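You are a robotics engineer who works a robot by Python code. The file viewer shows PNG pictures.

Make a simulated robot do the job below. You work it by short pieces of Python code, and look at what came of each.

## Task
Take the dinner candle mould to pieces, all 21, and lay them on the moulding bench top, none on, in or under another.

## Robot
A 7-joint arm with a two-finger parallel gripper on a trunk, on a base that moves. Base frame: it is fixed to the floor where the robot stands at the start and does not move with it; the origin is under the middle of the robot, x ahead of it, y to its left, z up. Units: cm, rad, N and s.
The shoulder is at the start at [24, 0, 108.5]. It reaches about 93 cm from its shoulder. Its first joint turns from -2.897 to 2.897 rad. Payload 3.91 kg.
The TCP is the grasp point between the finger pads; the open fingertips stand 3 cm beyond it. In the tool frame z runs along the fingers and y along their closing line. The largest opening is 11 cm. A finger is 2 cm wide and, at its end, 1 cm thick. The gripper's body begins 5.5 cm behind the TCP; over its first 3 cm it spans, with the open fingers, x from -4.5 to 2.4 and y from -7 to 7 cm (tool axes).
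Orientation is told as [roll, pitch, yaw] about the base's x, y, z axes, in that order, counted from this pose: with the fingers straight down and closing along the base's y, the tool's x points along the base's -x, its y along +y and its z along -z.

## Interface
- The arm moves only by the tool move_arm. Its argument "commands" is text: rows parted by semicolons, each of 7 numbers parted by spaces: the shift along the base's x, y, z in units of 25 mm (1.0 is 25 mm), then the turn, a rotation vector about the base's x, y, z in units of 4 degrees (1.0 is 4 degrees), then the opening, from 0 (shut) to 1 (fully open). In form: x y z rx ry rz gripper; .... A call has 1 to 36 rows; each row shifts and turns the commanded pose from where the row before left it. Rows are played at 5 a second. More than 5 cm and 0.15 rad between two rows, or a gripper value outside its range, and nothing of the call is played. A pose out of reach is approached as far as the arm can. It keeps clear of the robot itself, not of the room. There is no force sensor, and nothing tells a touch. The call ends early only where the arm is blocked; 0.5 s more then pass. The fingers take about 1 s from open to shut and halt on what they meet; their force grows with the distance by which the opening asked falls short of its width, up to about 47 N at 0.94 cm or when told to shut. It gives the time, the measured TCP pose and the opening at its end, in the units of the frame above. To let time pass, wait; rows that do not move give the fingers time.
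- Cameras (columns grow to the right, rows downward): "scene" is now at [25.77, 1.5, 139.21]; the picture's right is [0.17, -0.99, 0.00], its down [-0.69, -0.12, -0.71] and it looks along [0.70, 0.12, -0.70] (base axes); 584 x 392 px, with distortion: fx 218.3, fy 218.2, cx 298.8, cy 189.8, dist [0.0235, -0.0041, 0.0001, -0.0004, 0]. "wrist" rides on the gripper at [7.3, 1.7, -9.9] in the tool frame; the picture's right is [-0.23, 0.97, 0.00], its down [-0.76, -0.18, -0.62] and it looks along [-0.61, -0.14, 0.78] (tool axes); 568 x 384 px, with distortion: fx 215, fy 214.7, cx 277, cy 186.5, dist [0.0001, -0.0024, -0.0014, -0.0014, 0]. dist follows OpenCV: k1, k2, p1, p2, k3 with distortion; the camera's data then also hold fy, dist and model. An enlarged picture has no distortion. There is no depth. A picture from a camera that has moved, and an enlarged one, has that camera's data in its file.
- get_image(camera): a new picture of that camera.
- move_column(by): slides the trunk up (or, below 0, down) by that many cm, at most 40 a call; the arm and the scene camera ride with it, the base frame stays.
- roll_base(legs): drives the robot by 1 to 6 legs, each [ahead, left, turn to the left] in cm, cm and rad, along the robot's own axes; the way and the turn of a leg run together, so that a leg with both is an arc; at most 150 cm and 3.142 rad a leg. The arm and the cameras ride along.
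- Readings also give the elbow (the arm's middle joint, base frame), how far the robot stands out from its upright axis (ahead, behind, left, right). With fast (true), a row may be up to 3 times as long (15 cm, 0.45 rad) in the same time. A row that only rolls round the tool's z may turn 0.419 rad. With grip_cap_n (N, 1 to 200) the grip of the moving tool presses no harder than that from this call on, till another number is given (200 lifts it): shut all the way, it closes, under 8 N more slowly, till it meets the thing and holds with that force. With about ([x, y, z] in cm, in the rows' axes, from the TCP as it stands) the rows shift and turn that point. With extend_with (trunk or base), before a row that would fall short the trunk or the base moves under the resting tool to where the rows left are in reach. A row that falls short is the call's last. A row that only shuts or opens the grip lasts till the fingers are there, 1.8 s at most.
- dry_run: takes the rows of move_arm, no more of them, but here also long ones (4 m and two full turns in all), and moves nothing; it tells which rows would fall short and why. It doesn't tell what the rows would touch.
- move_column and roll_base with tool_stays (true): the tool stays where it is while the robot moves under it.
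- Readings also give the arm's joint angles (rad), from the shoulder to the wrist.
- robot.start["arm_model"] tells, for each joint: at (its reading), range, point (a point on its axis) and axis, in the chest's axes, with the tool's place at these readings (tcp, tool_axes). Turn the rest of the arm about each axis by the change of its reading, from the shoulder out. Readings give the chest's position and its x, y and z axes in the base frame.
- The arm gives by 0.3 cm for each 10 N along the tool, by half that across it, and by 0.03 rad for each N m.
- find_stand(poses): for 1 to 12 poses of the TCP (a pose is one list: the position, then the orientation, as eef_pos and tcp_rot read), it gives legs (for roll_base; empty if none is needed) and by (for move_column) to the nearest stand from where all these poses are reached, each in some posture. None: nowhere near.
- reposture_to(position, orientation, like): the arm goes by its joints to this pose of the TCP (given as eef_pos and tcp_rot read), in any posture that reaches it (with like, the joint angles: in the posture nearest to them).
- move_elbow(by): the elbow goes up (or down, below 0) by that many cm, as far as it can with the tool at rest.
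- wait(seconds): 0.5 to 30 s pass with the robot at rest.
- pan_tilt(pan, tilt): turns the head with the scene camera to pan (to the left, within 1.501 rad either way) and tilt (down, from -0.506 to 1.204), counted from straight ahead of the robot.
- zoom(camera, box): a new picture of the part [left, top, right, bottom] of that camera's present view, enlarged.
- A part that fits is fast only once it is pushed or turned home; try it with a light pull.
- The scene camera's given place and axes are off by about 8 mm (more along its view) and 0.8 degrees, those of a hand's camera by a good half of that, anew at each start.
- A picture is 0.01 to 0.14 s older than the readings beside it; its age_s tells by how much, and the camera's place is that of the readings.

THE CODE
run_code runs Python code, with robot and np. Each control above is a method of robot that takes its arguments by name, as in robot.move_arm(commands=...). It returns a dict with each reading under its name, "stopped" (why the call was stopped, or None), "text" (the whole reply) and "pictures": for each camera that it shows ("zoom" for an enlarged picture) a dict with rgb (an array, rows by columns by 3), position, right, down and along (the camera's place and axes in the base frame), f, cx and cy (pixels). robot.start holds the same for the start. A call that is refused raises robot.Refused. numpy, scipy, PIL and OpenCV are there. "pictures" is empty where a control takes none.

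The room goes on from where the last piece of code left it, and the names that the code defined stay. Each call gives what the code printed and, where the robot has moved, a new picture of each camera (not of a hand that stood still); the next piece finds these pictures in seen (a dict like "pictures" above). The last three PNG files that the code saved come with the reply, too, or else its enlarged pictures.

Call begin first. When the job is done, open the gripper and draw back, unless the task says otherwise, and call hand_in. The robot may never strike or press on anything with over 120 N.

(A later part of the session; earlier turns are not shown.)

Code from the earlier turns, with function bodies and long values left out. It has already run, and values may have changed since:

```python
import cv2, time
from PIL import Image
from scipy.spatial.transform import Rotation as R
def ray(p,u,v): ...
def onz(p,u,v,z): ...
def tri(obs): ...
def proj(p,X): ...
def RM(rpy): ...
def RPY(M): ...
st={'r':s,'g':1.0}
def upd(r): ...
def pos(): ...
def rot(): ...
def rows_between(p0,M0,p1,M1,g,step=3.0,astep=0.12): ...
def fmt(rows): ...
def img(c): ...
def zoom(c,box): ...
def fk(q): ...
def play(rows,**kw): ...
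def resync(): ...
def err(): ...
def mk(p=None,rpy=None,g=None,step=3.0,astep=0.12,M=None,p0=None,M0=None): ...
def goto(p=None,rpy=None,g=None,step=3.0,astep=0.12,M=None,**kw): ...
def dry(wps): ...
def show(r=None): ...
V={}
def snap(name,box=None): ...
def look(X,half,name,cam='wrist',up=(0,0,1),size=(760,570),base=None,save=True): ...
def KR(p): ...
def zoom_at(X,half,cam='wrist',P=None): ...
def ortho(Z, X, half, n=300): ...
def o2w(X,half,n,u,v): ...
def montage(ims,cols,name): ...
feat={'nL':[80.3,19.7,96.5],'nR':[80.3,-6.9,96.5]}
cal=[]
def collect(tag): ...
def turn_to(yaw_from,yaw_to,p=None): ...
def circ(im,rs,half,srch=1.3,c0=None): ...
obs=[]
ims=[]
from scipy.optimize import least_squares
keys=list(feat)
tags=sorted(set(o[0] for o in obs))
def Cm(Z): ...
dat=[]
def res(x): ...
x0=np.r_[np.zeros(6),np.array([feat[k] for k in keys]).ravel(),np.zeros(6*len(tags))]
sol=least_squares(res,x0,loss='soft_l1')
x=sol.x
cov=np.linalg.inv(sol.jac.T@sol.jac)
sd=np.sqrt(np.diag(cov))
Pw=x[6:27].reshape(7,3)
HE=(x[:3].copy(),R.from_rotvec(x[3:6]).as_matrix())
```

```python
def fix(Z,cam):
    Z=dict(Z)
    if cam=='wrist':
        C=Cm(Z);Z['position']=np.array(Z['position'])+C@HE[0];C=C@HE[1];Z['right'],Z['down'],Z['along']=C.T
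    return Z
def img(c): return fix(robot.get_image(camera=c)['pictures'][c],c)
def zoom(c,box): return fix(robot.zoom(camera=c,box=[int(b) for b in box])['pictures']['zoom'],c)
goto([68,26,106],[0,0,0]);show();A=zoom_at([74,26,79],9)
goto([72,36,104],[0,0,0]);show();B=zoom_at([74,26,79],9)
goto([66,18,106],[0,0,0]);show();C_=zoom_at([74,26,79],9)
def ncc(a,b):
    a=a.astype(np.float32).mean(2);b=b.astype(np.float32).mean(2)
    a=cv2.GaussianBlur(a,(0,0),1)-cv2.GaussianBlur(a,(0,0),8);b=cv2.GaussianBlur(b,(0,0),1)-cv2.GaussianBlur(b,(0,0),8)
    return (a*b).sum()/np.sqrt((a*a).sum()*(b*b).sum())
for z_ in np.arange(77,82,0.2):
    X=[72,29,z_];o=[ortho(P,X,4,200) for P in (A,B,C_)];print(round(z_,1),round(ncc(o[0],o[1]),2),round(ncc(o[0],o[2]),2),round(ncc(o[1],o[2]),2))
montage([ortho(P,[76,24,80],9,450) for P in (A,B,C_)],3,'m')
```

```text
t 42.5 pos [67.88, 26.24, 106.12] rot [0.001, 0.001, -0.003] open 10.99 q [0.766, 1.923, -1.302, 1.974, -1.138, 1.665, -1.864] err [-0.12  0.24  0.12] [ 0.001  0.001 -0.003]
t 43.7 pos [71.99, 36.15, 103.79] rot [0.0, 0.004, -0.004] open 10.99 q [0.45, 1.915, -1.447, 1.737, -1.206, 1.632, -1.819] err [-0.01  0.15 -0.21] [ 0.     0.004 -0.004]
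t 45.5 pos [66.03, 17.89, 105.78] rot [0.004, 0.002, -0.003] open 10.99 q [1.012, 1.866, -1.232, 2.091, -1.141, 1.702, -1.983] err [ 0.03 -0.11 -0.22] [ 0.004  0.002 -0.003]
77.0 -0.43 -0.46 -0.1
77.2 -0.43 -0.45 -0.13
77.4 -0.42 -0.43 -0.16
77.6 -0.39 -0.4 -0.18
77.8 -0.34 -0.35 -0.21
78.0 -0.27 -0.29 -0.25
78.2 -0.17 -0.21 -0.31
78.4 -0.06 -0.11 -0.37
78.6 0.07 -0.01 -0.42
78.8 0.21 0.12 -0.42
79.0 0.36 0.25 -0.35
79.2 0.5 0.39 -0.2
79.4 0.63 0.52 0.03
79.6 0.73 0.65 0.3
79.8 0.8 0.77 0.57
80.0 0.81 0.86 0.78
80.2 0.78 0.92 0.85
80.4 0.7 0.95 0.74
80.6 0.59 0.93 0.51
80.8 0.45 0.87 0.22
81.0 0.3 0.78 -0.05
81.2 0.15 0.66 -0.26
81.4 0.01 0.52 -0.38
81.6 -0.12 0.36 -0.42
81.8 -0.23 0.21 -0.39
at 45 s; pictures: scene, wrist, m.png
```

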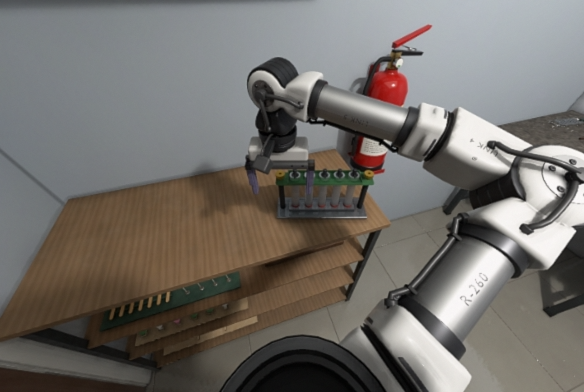

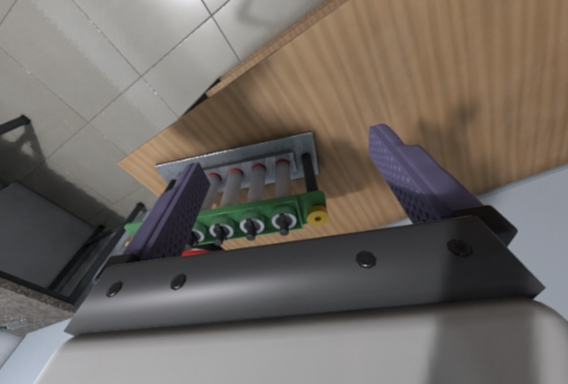

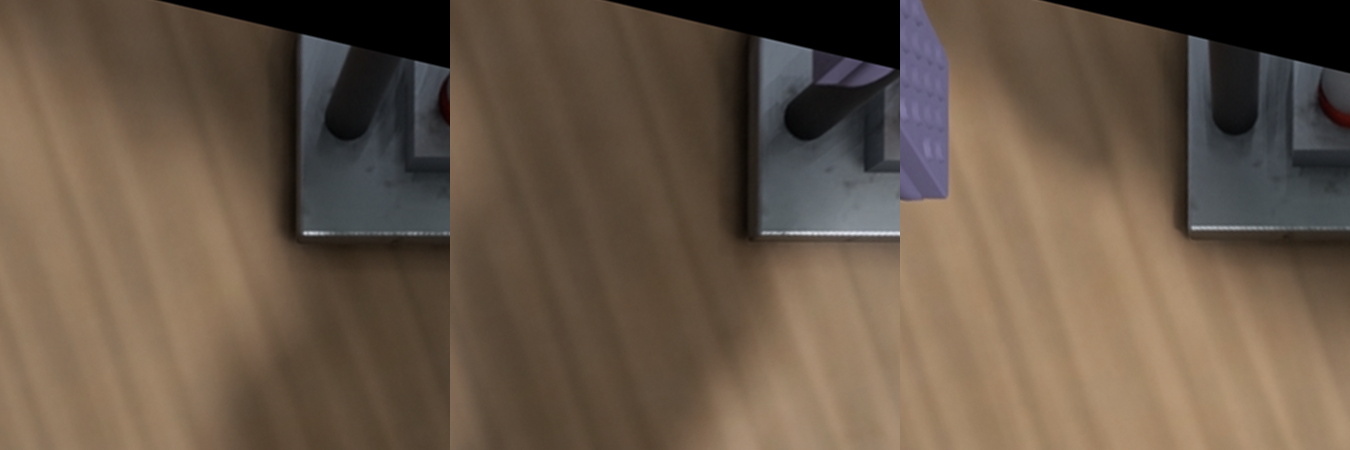

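```python
def plane(Z,X,a,b,half,n=400):
    # picture of plane through X, right=a, down=b
    s_=2*half/n;a=np.array(a,float);b=np.array(b,float)
    A=np.stack([a*s_,b*s_,np.array(X)-half*(a+b)-np.array(Z['position'])],1)
    return cv2.warpPerspective(np.ascontiguousarray(Z['rgb']),KR(Z)@A,(n,n),flags=cv2.INTER_CUBIC|cv2.WARP_INVERSE_MAP)
def grid(im,half,stp=1,col=(255,255,0)):
    im=im.copy();n=im.shape[0];ov=im.copy()
    for k in np.arange(-int(half/stp),int(half/stp)+1)*stp:
        u=int(round(n/2+k*n/2/half));c=(255,0,0) if k==0 else col
        cv2.line(ov,(u,0),(u,n),c,1);cv2.line(ov,(0,u),(n,u),c,1)
    return cv2.addWeighted(im,0.65,ov,0.35,0)
M=rot();p=pos()
Z1=zoom('wrist',[355,110,480,235]);Z2=zoom('wrist',[120,150,240,270])
montage([grid(plane(Z1,p+M@[0,5.5,0],M[:,0],M[:,2],4,560),4),grid(plane(Z2,p+M@[0,-5.5,0],M[:,0],M[:,2],4,560),4)],2,'m')
```

```text
at 45 s; pictures: m.png
```

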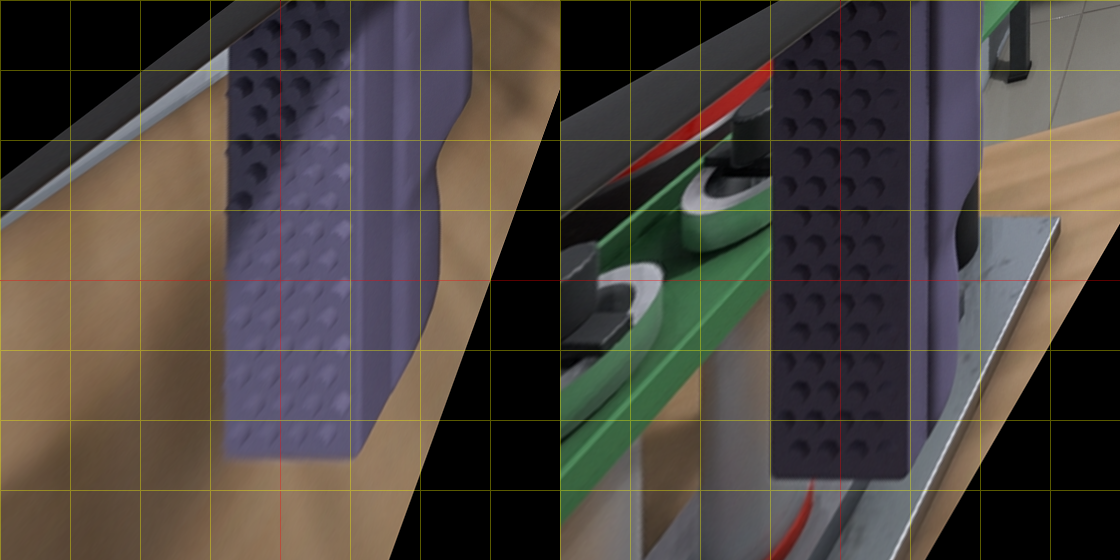

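```python
goto([72,18,115],[0,0,0])
r=upd(robot.move_column(by=6));resync();print(r['text'])
S=img('scene')
def orth_scene(S,X,half,n):
    u,v=np.meshgrid(np.arange(n),np.arange(n));s_=2*half/n
    P=np.stack([X[0]+half-v*s_,X[1]+half-u*s_,0*u+X[2]],-1).reshape(-1,3)
    uv=proj(S,P).reshape(n,n,2).astype(np.float32)
    return cv2.remap(np.ascontiguousarray(S['rgb']),uv[...,0],uv[...,1],cv2.INTER_CUBIC)
Image.fromarray(grid(orth_scene(S,[80,40,80.15],65,910),65,10)).save('m.png')
print('L',dry([([79.5,17,115],[0,-0.785,-1.57]),([79.5,17,99.5],[0,-0.785,-1.57]),([79.5,-1,99.5],[0,-0.785,-1.57]),([79.5,-1,117],[0,-0.785,-1.57])]))
print('R',dry([([79.5,14,115],[0,0,-1.57]),([79.5,14,115],[0,0,-3.14]),([79.5,14,115],[0,-0.785,-4.71]),([79.5,14,99.5],[0,-0.785,-4.71]),([79.5,-4,99.5],[0,-0.785,-4.71]),([79.5,-4,117],[0,-0.785,-4.71]),([75,35,110],[0,0.785,-2.83]),([80,35,83],[0,0.785,-2.83]),([62,35,83],[0,0.785,-2.83]),([55,60,83],[0,0.785,-2.83])]))
```

```text
clock: 47.9
eef_pos: [72.42, 18.1, 121.05]
tcp_rot: [0.003, 0.001, -0.005]
opening: 10.99
joint angles: [0.874, 1.983, -1.192, 1.726, -1.084, 1.848, -2.136]
elbow: [51.54, -8.89, 130.19]
trunk travel left (down, up): [-66.0, 2.2]
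robot x, y, heading: [4.31, 13.74, 0.001]
stands out: [73.5, 34.0, 34.0, 34.0]
chest position: [18.05, 13.77, 114.37]
chest axes: [[1.0, 0.0001, -0.0003], [-0.0001, 1.0, 0.0], [0.0003, 0.0, 1.0]]
head pan, tilt: [0.0, 0.78]
L would fall short: row 1 (row 1: joint 2, 6 at its end (1 is at the shoulder); short by 0.3 cm and 0.105 rad; another posture of the arm reaches the last pose; with extend_with the robot looks for a place from which the rows are in reach)
R every row is in reach
at 48 s; pictures: scene, wrist, m.png
```

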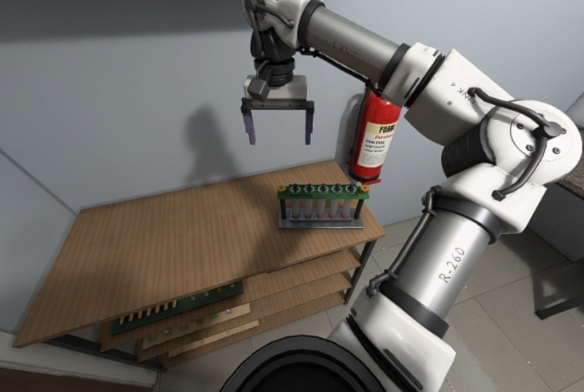

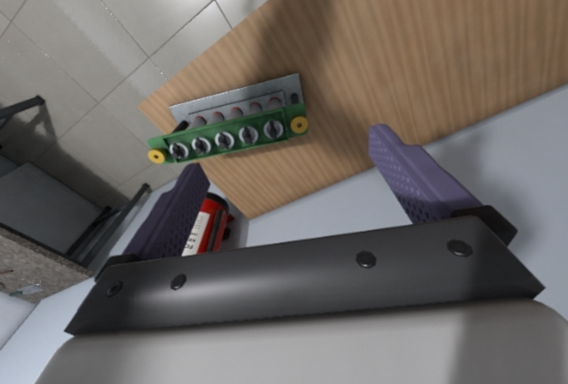

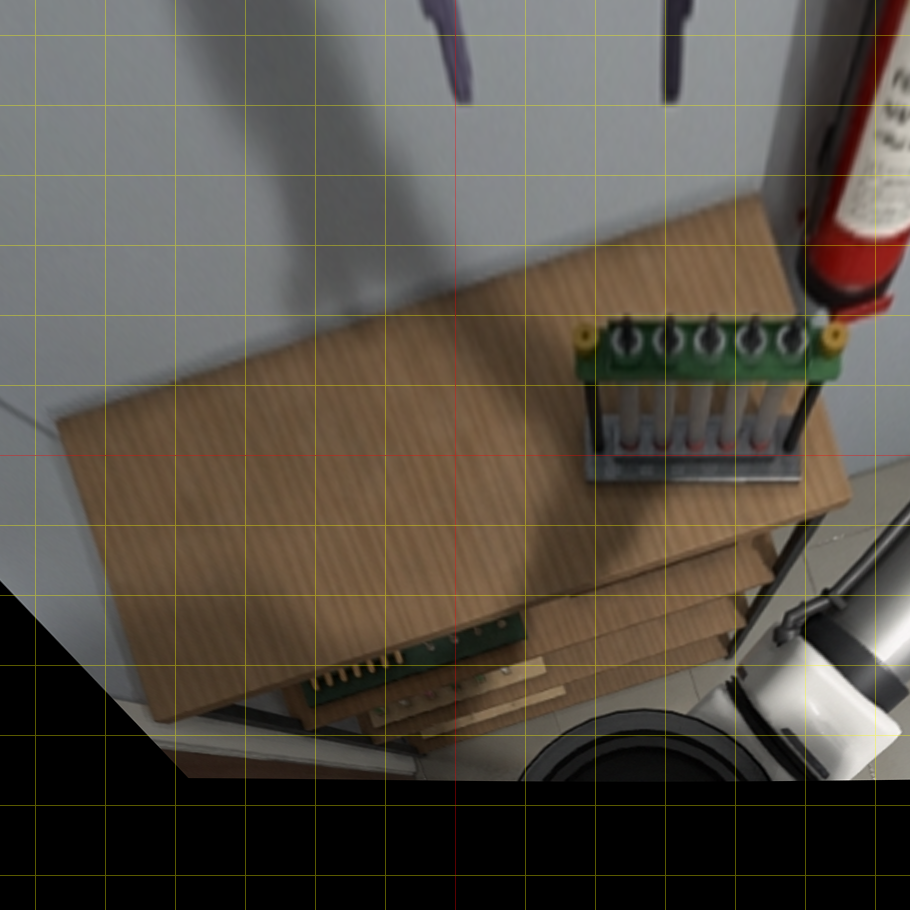

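```python
F0=np.array([72.8,-16.2]);bu=np.array([-0.305,0.952]);bv=np.array([0.952,0.305]);ZB=80.15
def bench(a,b): return F0+a*bu+b*bv
YT=[15.19,10.8,6.4,2.01,-2.38];XT=79.5
MG=RM([0,-np.pi/4,np.pi/2])
def tcp_for(M,tool_pt,world): return np.array(world,float)-M@np.array(tool_pt,float)
goto([78,5,118],[0,0,-1.57],astep=0.14);goto([78,0,116],[0,0,-3.14],astep=0.14);show()
pg=tcp_for(MG,[1,0,3],[XT,YT[4]-0.6,96.45])
goto(pg+[0,0,10],M=MG,g=0.3);show()
goto(pg+[0,0,3.0],M=MG,step=1.5);show();print(st['r']['elbow'])
look([XT,YT[4],97.5],4,'a1');look([XT,YT[4],99],14,'a2',cam='scene')
```

```text
t 53.6 pos [77.87, -0.05, 116.11] rot [-0.004, 0.0, -3.142] open 10.99 q [1.126, 2.028, -1.445, 1.55, -1.11, 1.691, 0.48] err [-0.13 -0.05  0.11] [ 0.004  0.    -0.002]
t 57.2 pos [79.6, -4.18, 109.04] rot [-0.011, -0.782, 1.578] open 3.29 q [1.223, 1.812, -1.632, 1.306, -0.541, 1.517, 1.623] err [ 0.1   0.21 -0.24] [-0.003 -0.008 -0.001]
t 58.6 pos [79.49, -4.43, 102.11] rot [-0.01, -0.783, 1.581] open 3.29 q [1.229, 1.721, -1.698, 1.342, -0.609, 1.436, 1.569] err [-0.01 -0.04 -0.17] [-0.002 -0.007  0.003]
[43.24, -18.7, 119.59]
at 59 s; pictures: scene, wrist, a1.png, a2.png
```

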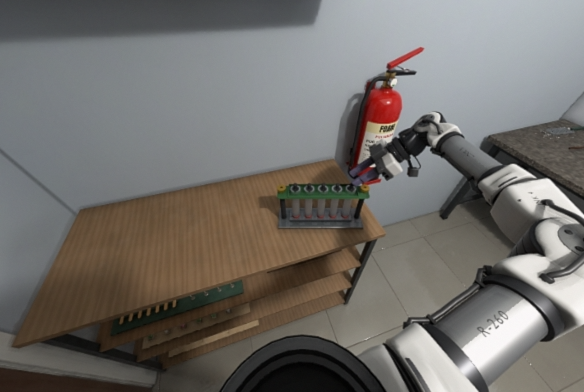

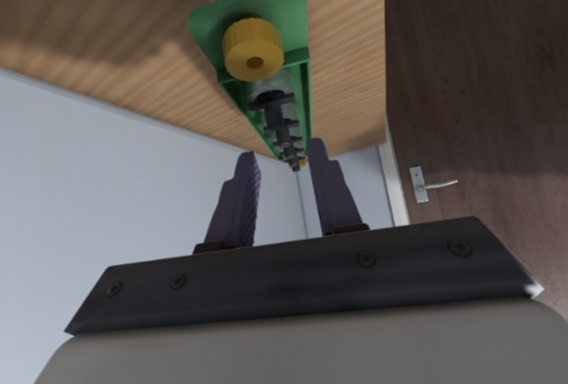

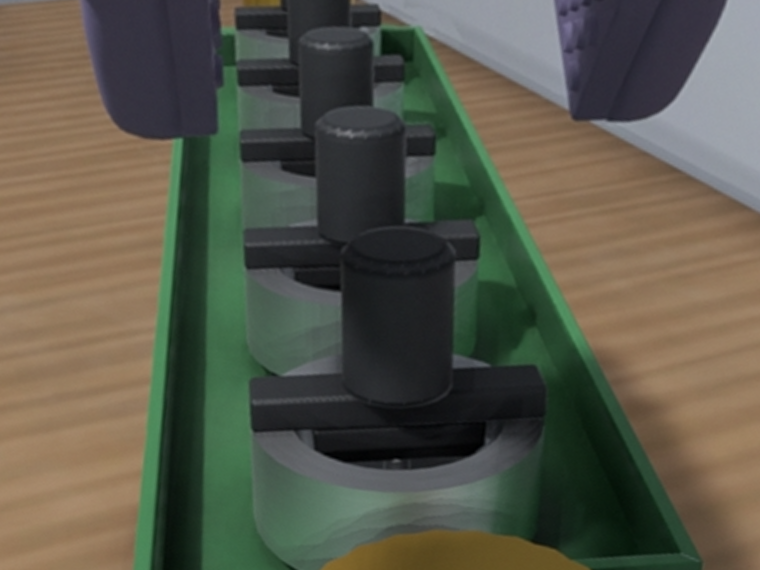

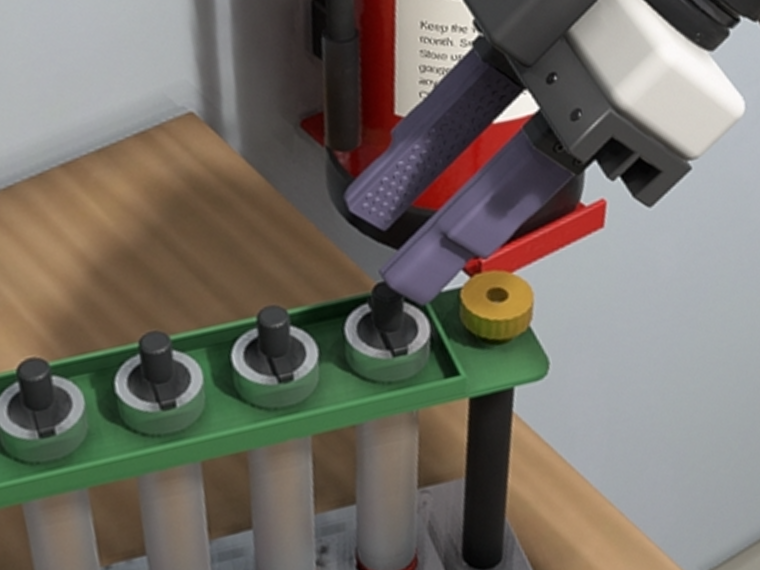

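```python
Z=V['a1']['Z']
a=grid(plane(Z,[XT,YT[4],96.5],[1,0,0],[0,0,-1],3,600),3,0.5)
W=img('wrist');print(W['position'])
Zs=zoom('scene',[345,105,455,205])
b=grid(plane(Zs,[XT+0.8,-11,103],[0,-1,0],[0,0,-1],12,600),12,2)
montage([a,b],2,'m')
```

```text
[ 78.07353662 -16.17609963 103.61185811]
at 59 s; pictures: m.png
```

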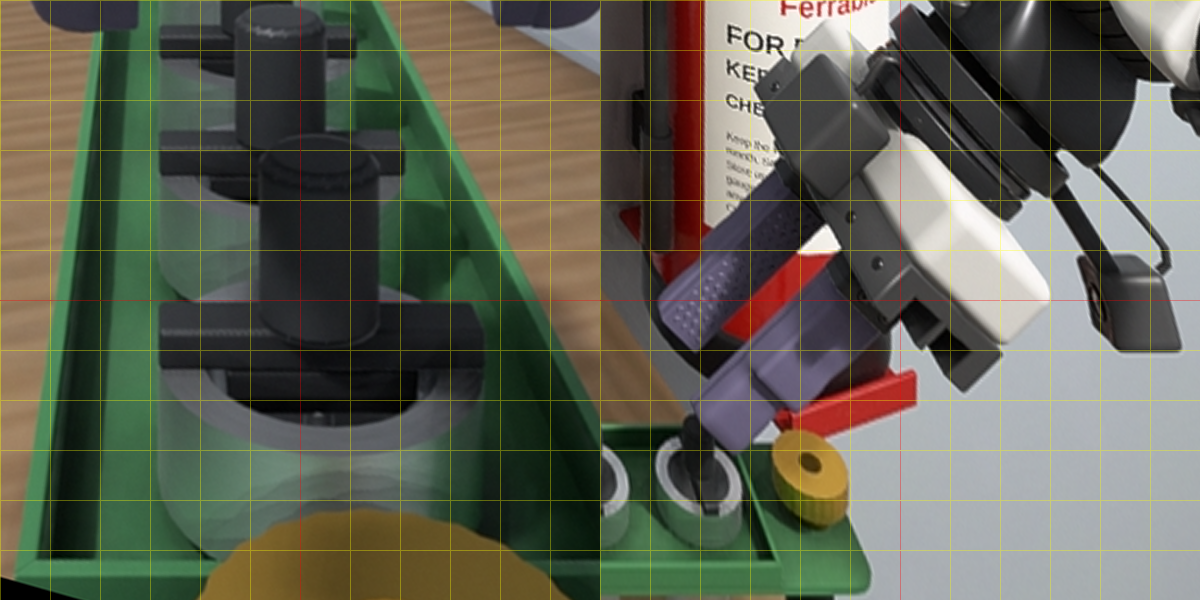

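```python
def grip(g,cap=None,n=1):
    kw={} if cap is None else dict(grip_cap_n=cap)
    r=play([[0,0,0,0,0,0,g]]*n,**kw);return r['opening']
goto(pg+[0,0.1,-0.15],step=1.0,g=0.25);show()
look([XT,YT[4],97],4,'a1')
print(grip(0,35,2));show()
goto(st['p']+[0,0,1.5],step=0.4);show()
look([XT,YT[4],97],4,'a2');look([XT,YT[4],92],12,'a3',cam='scene')
```

```text
t 60.0 pos [79.68, -4.29, 99.23] rot [-0.01, -0.783, 1.581] open 2.78 q [1.222, 1.679, -1.728, 1.337, -0.637, 1.408, 1.543] err [0.18 0.   0.1 ] [-0.002 -0.007  0.003]
1.06
t 62.2 pos [79.67, -4.3, 99.24] rot [-0.008, -0.783, 1.579] open 1.06 q [1.222, 1.679, -1.73, 1.335, -0.635, 1.41, 1.543] err [ 0.17 -0.01  0.11] [-0.002 -0.006  0.003]
t 63.4 pos [79.78, -4.19, 100.69] rot [-0.01, -0.783, 1.581] open 1.05 q [1.222, 1.698, -1.714, 1.333, -0.623, 1.424, 1.555] err [0.28 0.1  0.06] [-0.002 -0.007  0.003]
at 63 s; pictures: scene, wrist, a1.png, a2.png, a3.png
```

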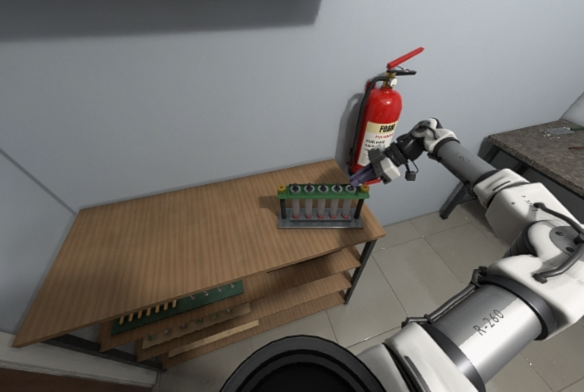

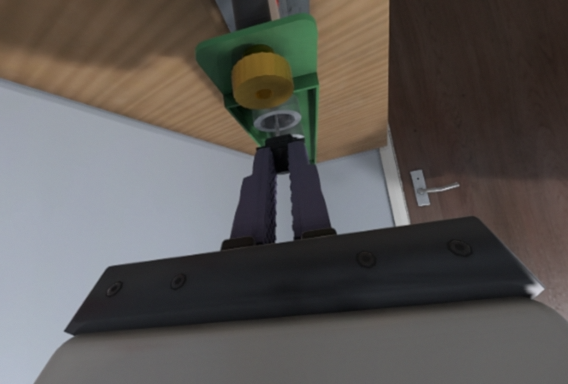

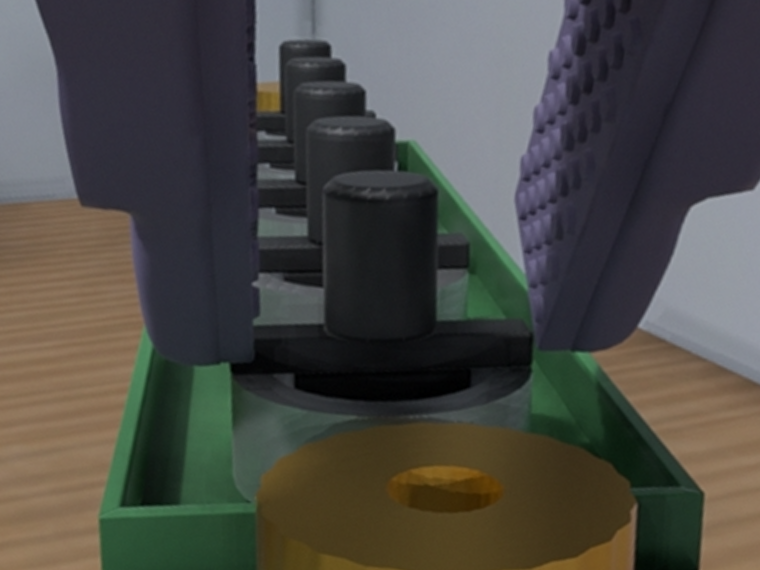

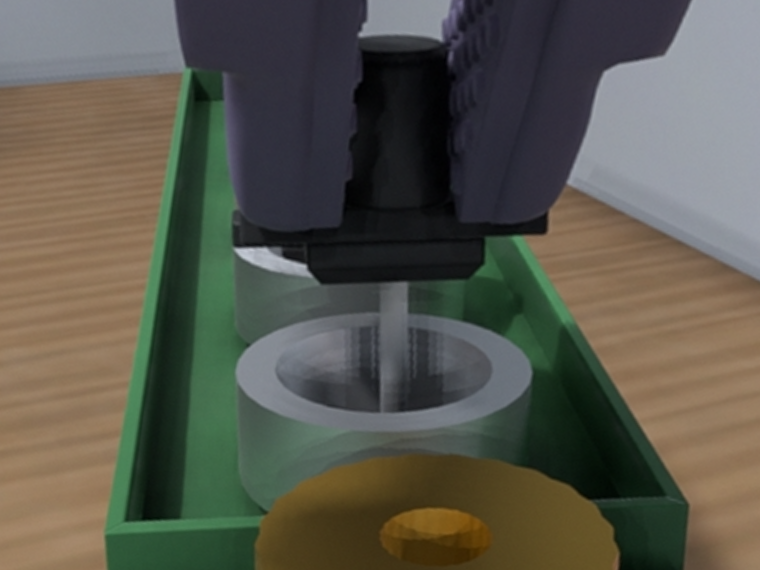

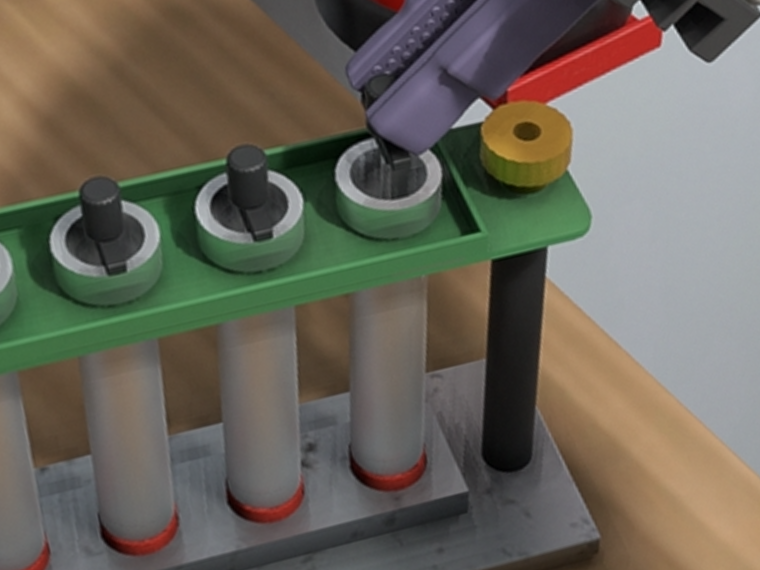

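```python
st['p']=st['p']+[0.12,0,0]
goto([XT,st['p'][1],st['p'][2]+3],step=0.8)
goto(st['p']+[0,0,14],step=1.5);show()
look([XT,YT[4],105],14,'a3',cam='scene');look([XT,YT[4],105],9,'a2')
```

```text
t 67.0 pos [79.43, -4.21, 117.63] rot [-0.012, -0.783, 1.581] open 1.05 q [1.196, 1.906, -1.555, 1.208, -0.476, 1.635, 1.681] err [-0.07  0.08  0.  ] [-0.002 -0.009  0.002]
at 67 s; pictures: scene, wrist, a3.png, a2.png
```

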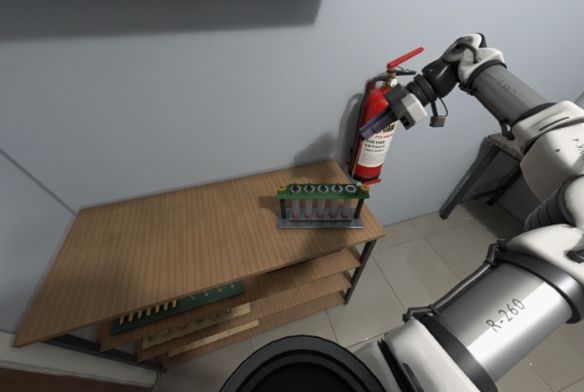

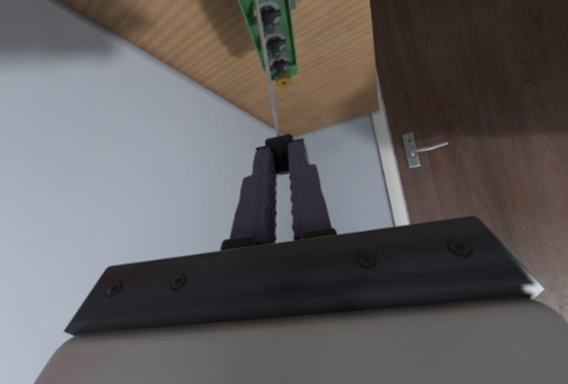

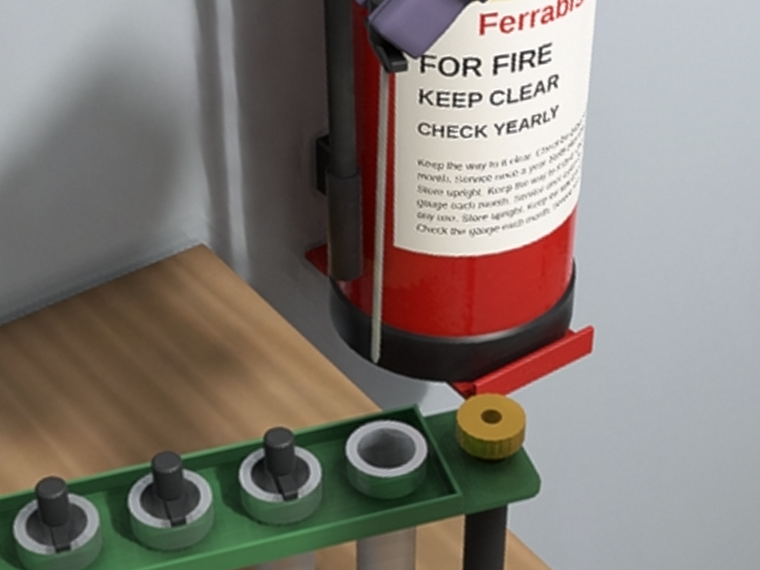

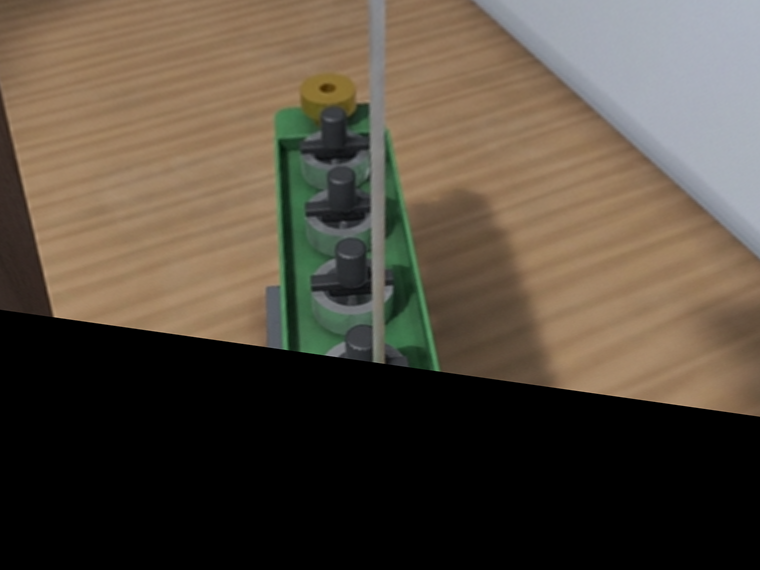

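```python
AZ=np.arctan2(bv[1],bv[0])
def ML(extra=0.0,az=None): return RM([0,np.pi/4-extra,(AZ if az is None else az)-np.pi])
def path(wps,g=None,step=3.0,astep=0.12,**kw):
    p0,M0=st['p'],st['M'];rows=[]
    for w in wps:
        p,M=w[0],w[1];M=M0 if M is None else M
        rows+=rows_between(np.array(p0,float),M0,p,M,st['g'] if g is None else g,w[2] if len(w)>2 else step,astep);p0,M0=np.array(p,float),M
    return play(rows,**kw)
def settle(tol=0.12):
    e=pos()-st['p']
    return e
Ml=ML(0.045)
pl=tcp_for(Ml,[-1,0,3],[*bench(48,25),ZB+0.2])
wps=[([77,8,120],MG),([pl[0]-2,pl[1]+2,112],Ml),(pl+[0,0,3],Ml)]
print(dry(wps+[(pl,Ml)]))
path(wps);show();print(st['r']['elbow'])
look([*bench(48,31),ZB+2],13,'a3',cam='scene');look([*bench(48,31),ZB+2],9,'a2',up=[*bv,0])
```

```text
every row is in reach
t 74.1 pos [80.65, 36.77, 86.17] rot [-0.003, 0.739, -2.83] open 1.06 q [0.529, 1.541, -1.887, 1.979, -2.498, 1.094, 1.463] err [-0.09  0.04 -0.07] [0.002 0.002 0.004]
[60.9, -1.46, 111.57]
at 74 s; pictures: scene, wrist, a3.png, a2.png
```

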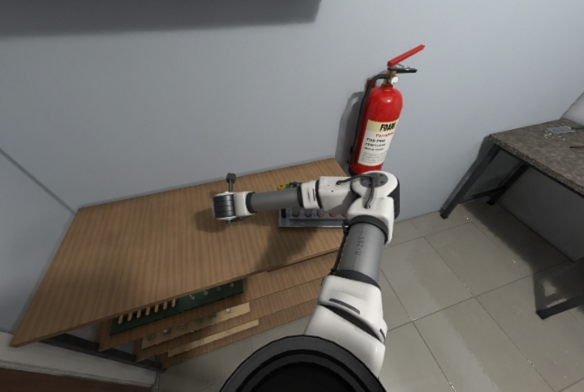

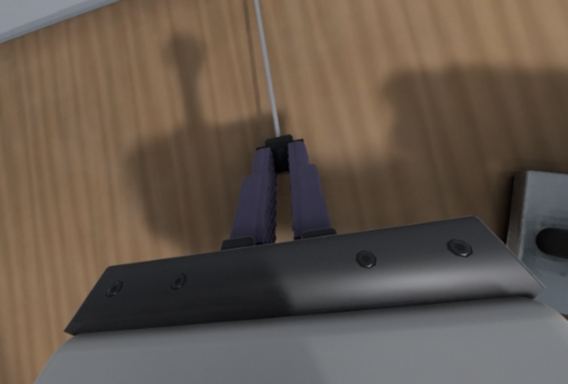

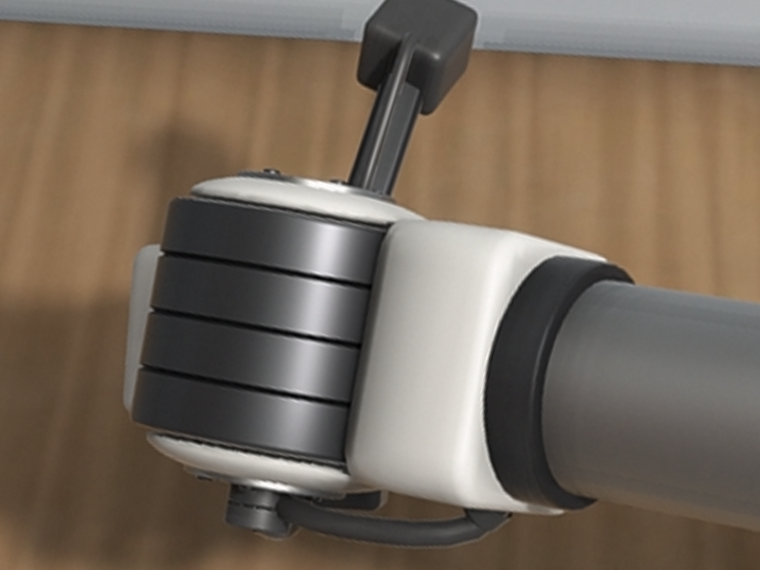

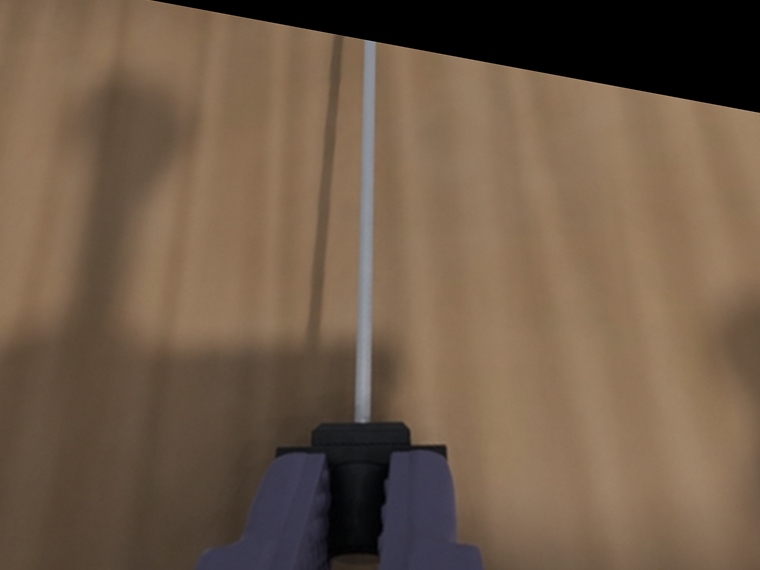

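```python
goto(pl+[0,0,0.6],step=0.8);show();look([*bench(48,28),ZB+1],6,'a1',up=[*bv,0])
goto(pl,step=0.3);show();look([*bench(48,28),ZB+1],6,'a2',up=[*bv,0])
```

```text
t 75.1 pos [80.67, 36.96, 83.71] rot [-0.003, 0.739, -2.83] open 1.05 q [0.517, 1.484, -1.934, 1.943, -2.571, 1.075, 1.482] err [-0.07  0.23 -0.13] [0.002 0.002 0.004]
t 75.8 pos [80.65, 37.02, 83.43] rot [-0.003, 0.739, -2.83] open 1.05 q [0.515, 1.477, -1.939, 1.936, -2.58, 1.07, 1.482] err [-0.09  0.29  0.19] [0.002 0.002 0.004]
at 76 s; pictures: scene, wrist, a1.png, a2.png
```

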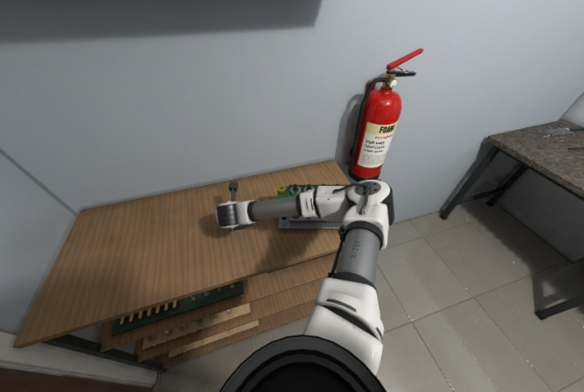

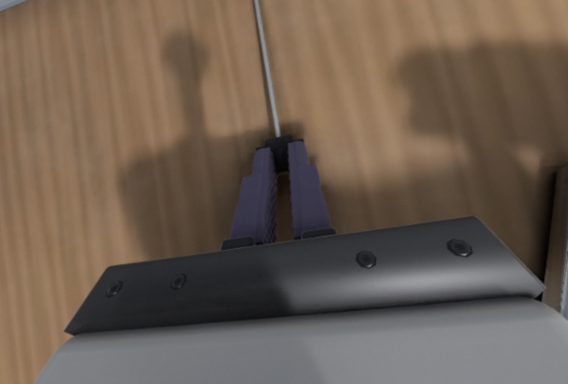

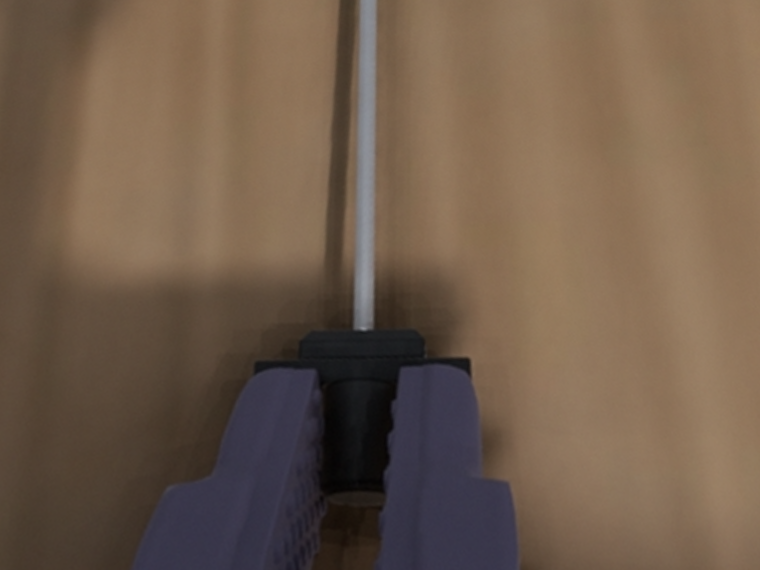

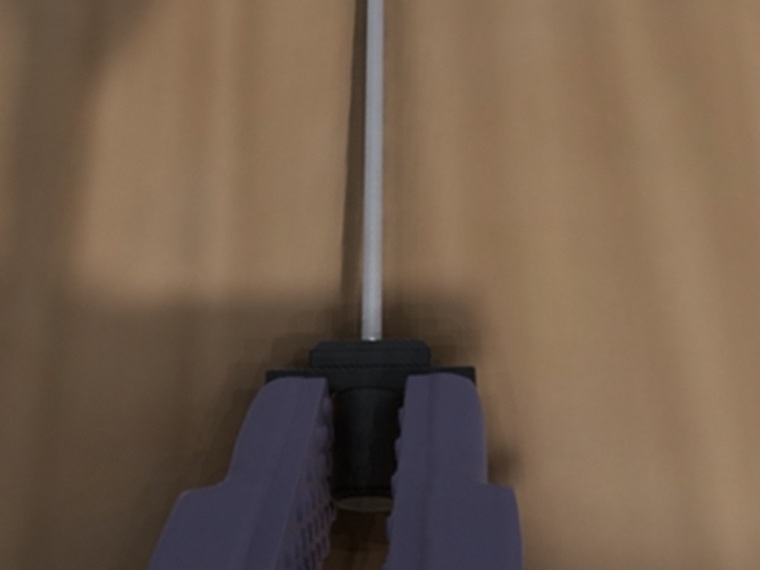

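```python
goto(pl-[0,0,0.12],step=0.3);show()
grip(0.22,n=3);look([*bench(48,28),ZB+1],6,'a1',up=[*bv,0])
path([(pl+[0,0,3],None,1.0),(pl+[0,0,14],None)]);show()
look([*bench(48,32),ZB+1],12,'a2',up=[*bv,0])
```

```text
t 76.2 pos [80.64, 36.78, 83.23] rot [-0.003, 0.741, -2.831] open 1.05 q [0.518, 1.475, -1.941, 1.936, -2.585, 1.068, 1.482] err [-0.1   0.05  0.11] [0.002 0.    0.003]
t 79.5 pos [80.71, 36.87, 96.94] rot [-0.004, 0.74, -2.832] open 2.43 q [0.56, 1.705, -1.707, 2.039, -2.248, 1.154, 1.379] err [-0.03  0.14 -0.3 ] [0.003 0.001 0.002]
at 79 s; pictures: scene, wrist, a1.png, a2.png
```

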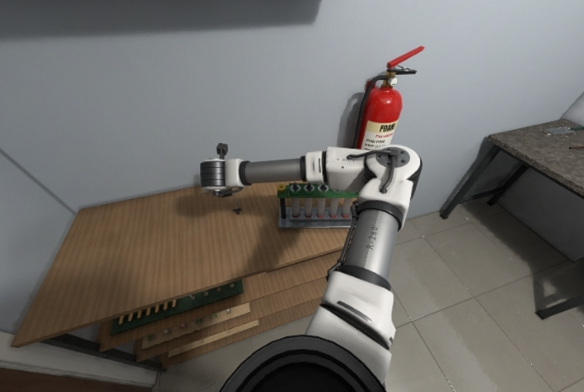

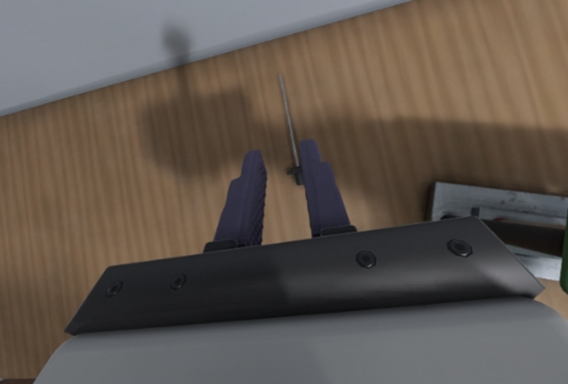

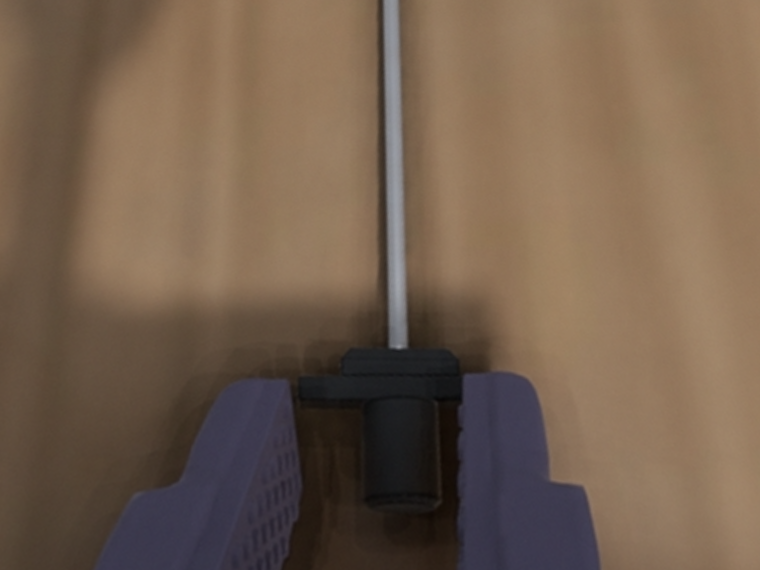

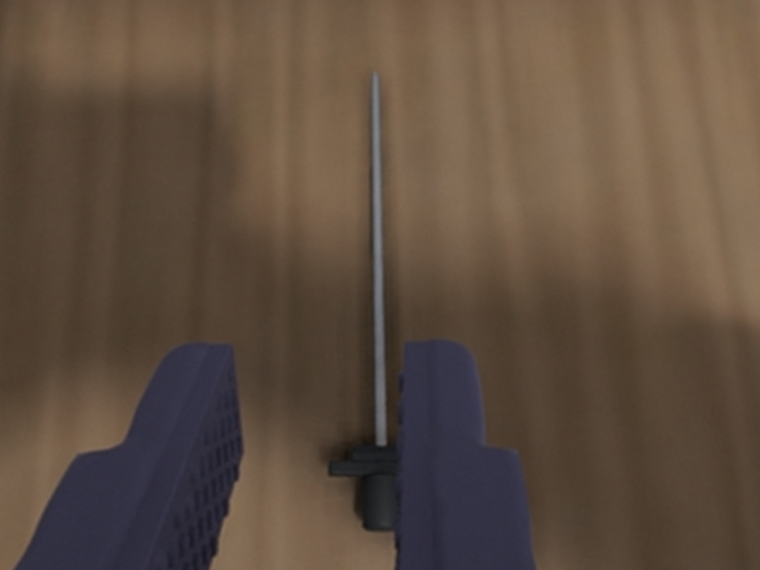

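```python
def fine(p,tol=0.12):
    # one correcting move from the measured pose
    e=pos()-np.array(p)
    if np.abs(e).max()>tol:
        goto(st['p']-0.7*e,step=0.5)
def pin_pick(i):
    pg=tcp_for(MG,[1,0,3],[XT,YT[i]-0.5,96.35])
    path([([st['p'][0]-2,st['p'][1],112],None),([77,8,118],MG),(pg+[0,0,8],MG),(pg+[0,0,2.5],MG,1.5)],g=0.25);show()
    goto(pg,step=0.8);show();fine(pg,0.17);show()
    a=look([XT,YT[i],97],4,'a1',size=(480,360),save=False)['rgb']
    o=grip(0,35,2);print('grip',o)
    assert 0.9<o<1.3
    goto(st['p']+[0,0,1.5],step=0.4)
    b=look([XT,YT[i],97],4,'a1',size=(480,360),save=False)['rgb']
    goto([XT,pg[1],st['p'][2]+3],step=0.8);goto(st['p']+[0,0,15],step=1.5);show()
    c=look([XT,YT[i],103],16,'a1',cam='scene',size=(480,360),save=False)['rgb']
    assert 0.9<st['r']['opening']<1.3
    return [a,b,c]
def pin_lay(a_):
    Ml=ML(0.045);pl=tcp_for(Ml,[-1,0,3],[*bench(a_,25),ZB+0.08])
    wps=[([77,12,121],MG),([pl[0]-2,pl[1]+2,112],Ml),(pl+[0,0,3],Ml)]
    d=dry(wps+[(pl,Ml)]);assert 'every' in d,d
    path(wps);show();print(st['r']['elbow'])
    assert 0.9<st['r']['opening']<1.3
    path([(pl+[0,0,0.6],None,0.8),(pl,None,0.3)]);show()
    a=look([*bench(a_,28),ZB+1],6,'a1',up=[*bv,0],size=(480,360),save=False)['rgb']
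    grip(0.22,n=3)
    b=look([*bench(a_,28),ZB+1],6,'a1',up=[*bv,0],size=(480,360),save=False)['rgb']
    path([(pl+[0,0,3],None,1.0),(pl+[0,0,14],None)])
    c=look([*bench(a_,32),ZB+1],14,'a1',up=[*bv,0],size=(480,360),save=False)['rgb']
    return [a,b,c]
ims=pin_pick(3);montage(ims,3,'m')
```

```text
t 86.4 pos [79.34, 0.21, 101.93] rot [-0.011, -0.785, 1.578] open 2.73 q [1.206, 1.419, -1.332, 1.459, -0.99, 1.571, 1.871] err [-0.16  0.11  0.25] [-0.    -0.008 -0.001]
t 87.7 pos [79.33, 0.14, 99.39] rot [-0.011, -0.785, 1.578] open 2.73 q [1.211, 1.388, -1.361, 1.457, -1.016, 1.552, 1.841] err [-0.17  0.04  0.21] [-0.    -0.008 -0.001]
t 88.1 pos [79.52, 0.16, 99.14] rot [-0.011, -0.785, 1.578] open 2.73 q [1.208, 1.386, -1.363, 1.452, -1.019, 1.55, 1.84] err [-0.1   0.1   0.11] [-0.    -0.008 -0.001]
grip 1.02
t 95.2 pos [79.57, 0.2, 118.7] rot [-0.009, -0.784, 1.577] open 1.04 q [1.126, 1.676, -1.175, 1.295, -0.798, 1.726, 1.988] err [0.07 0.1  0.17] [-0.001 -0.006 -0.   ]
at 95 s; pictures: scene, wrist, m.png
```

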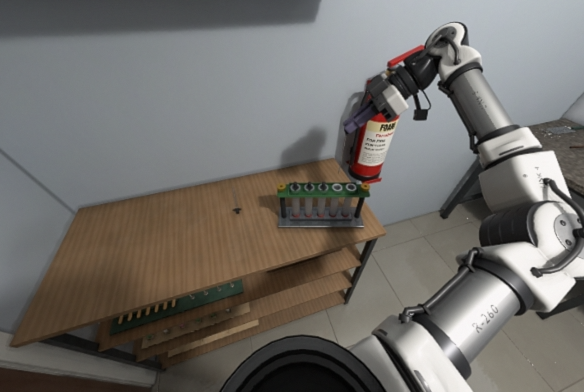

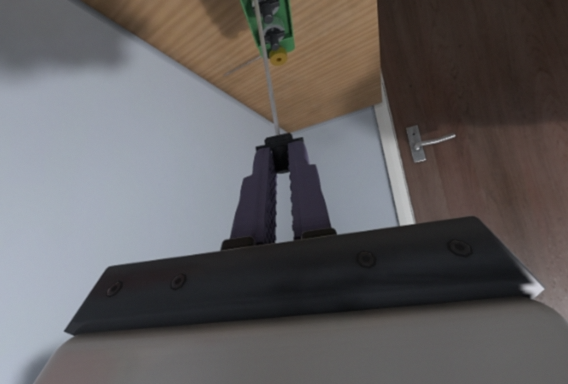

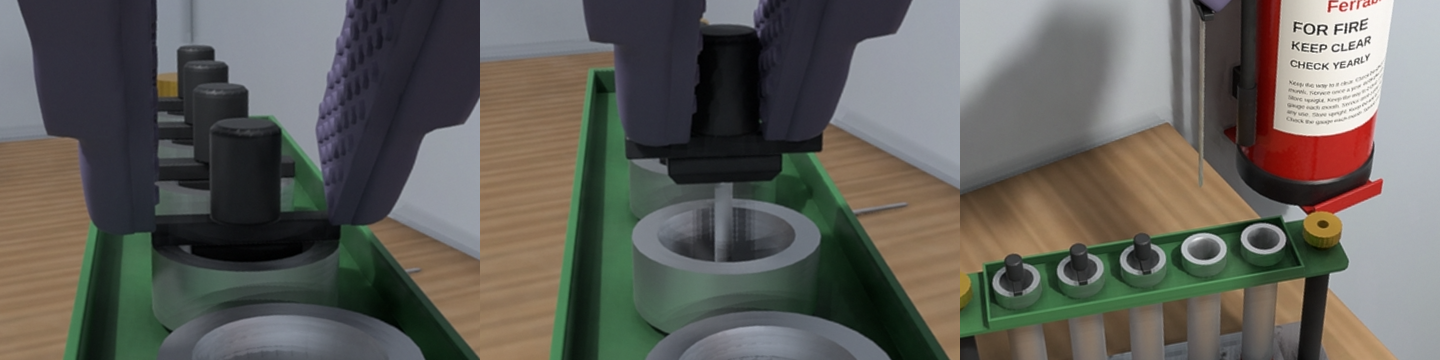

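```python
ims=pin_lay(53);ims+=pin_pick(2);montage(ims,3,'m')
```

```text
t 102.3 pos [79.1, 41.9, 86.03] rot [0.001, 0.741, -2.827] open 1.05 q [0.374, 1.581, -1.925, 1.937, -2.489, 1.124, 1.585] err [-0.11  0.41 -0.09] [-0.001 -0.001  0.004]
[62.66, 3.88, 113.08]
t 103.5 pos [79.15, 41.87, 83.35] rot [0.0, 0.74, -2.827] open 1.04 q [0.368, 1.531, -1.962, 1.906, -2.548, 1.107, 1.597] err [-0.06  0.38  0.23] [-0.     0.     0.005]
t 113.5 pos [79.52, 4.75, 101.96] rot [-0.012, -0.785, 1.581] open 2.74 q [1.166, 1.347, -1.302, 1.545, -1.073, 1.532, 1.969] err [0.02 0.26 0.28] [-0.    -0.008  0.002]
t 114.8 pos [79.48, 4.64, 99.34] rot [-0.01, -0.784, 1.581] open 2.74 q [1.176, 1.316, -1.333, 1.548, -1.1, 1.513, 1.941] err [-0.02  0.15  0.16] [-0.001 -0.007  0.003]
t 114.8 pos [79.48, 4.64, 99.34] rot [-0.01, -0.784, 1.581] open 2.74 q [1.176, 1.316, -1.333, 1.548, -1.1, 1.513, 1.941] err [-0.02  0.15  0.16] [-0.001 -0.007  0.003]
grip 1.05
t 121.7 pos [79.4, 4.78, 119.03] rot [-0.012, -0.783, 1.581] open 1.06 q [1.089, 1.597, -1.112, 1.414, -0.881, 1.681, 2.105] err [-0.1   0.29  0.35] [-0.002 -0.009  0.002]
at 122 s; pictures: scene, wrist, m.png
```

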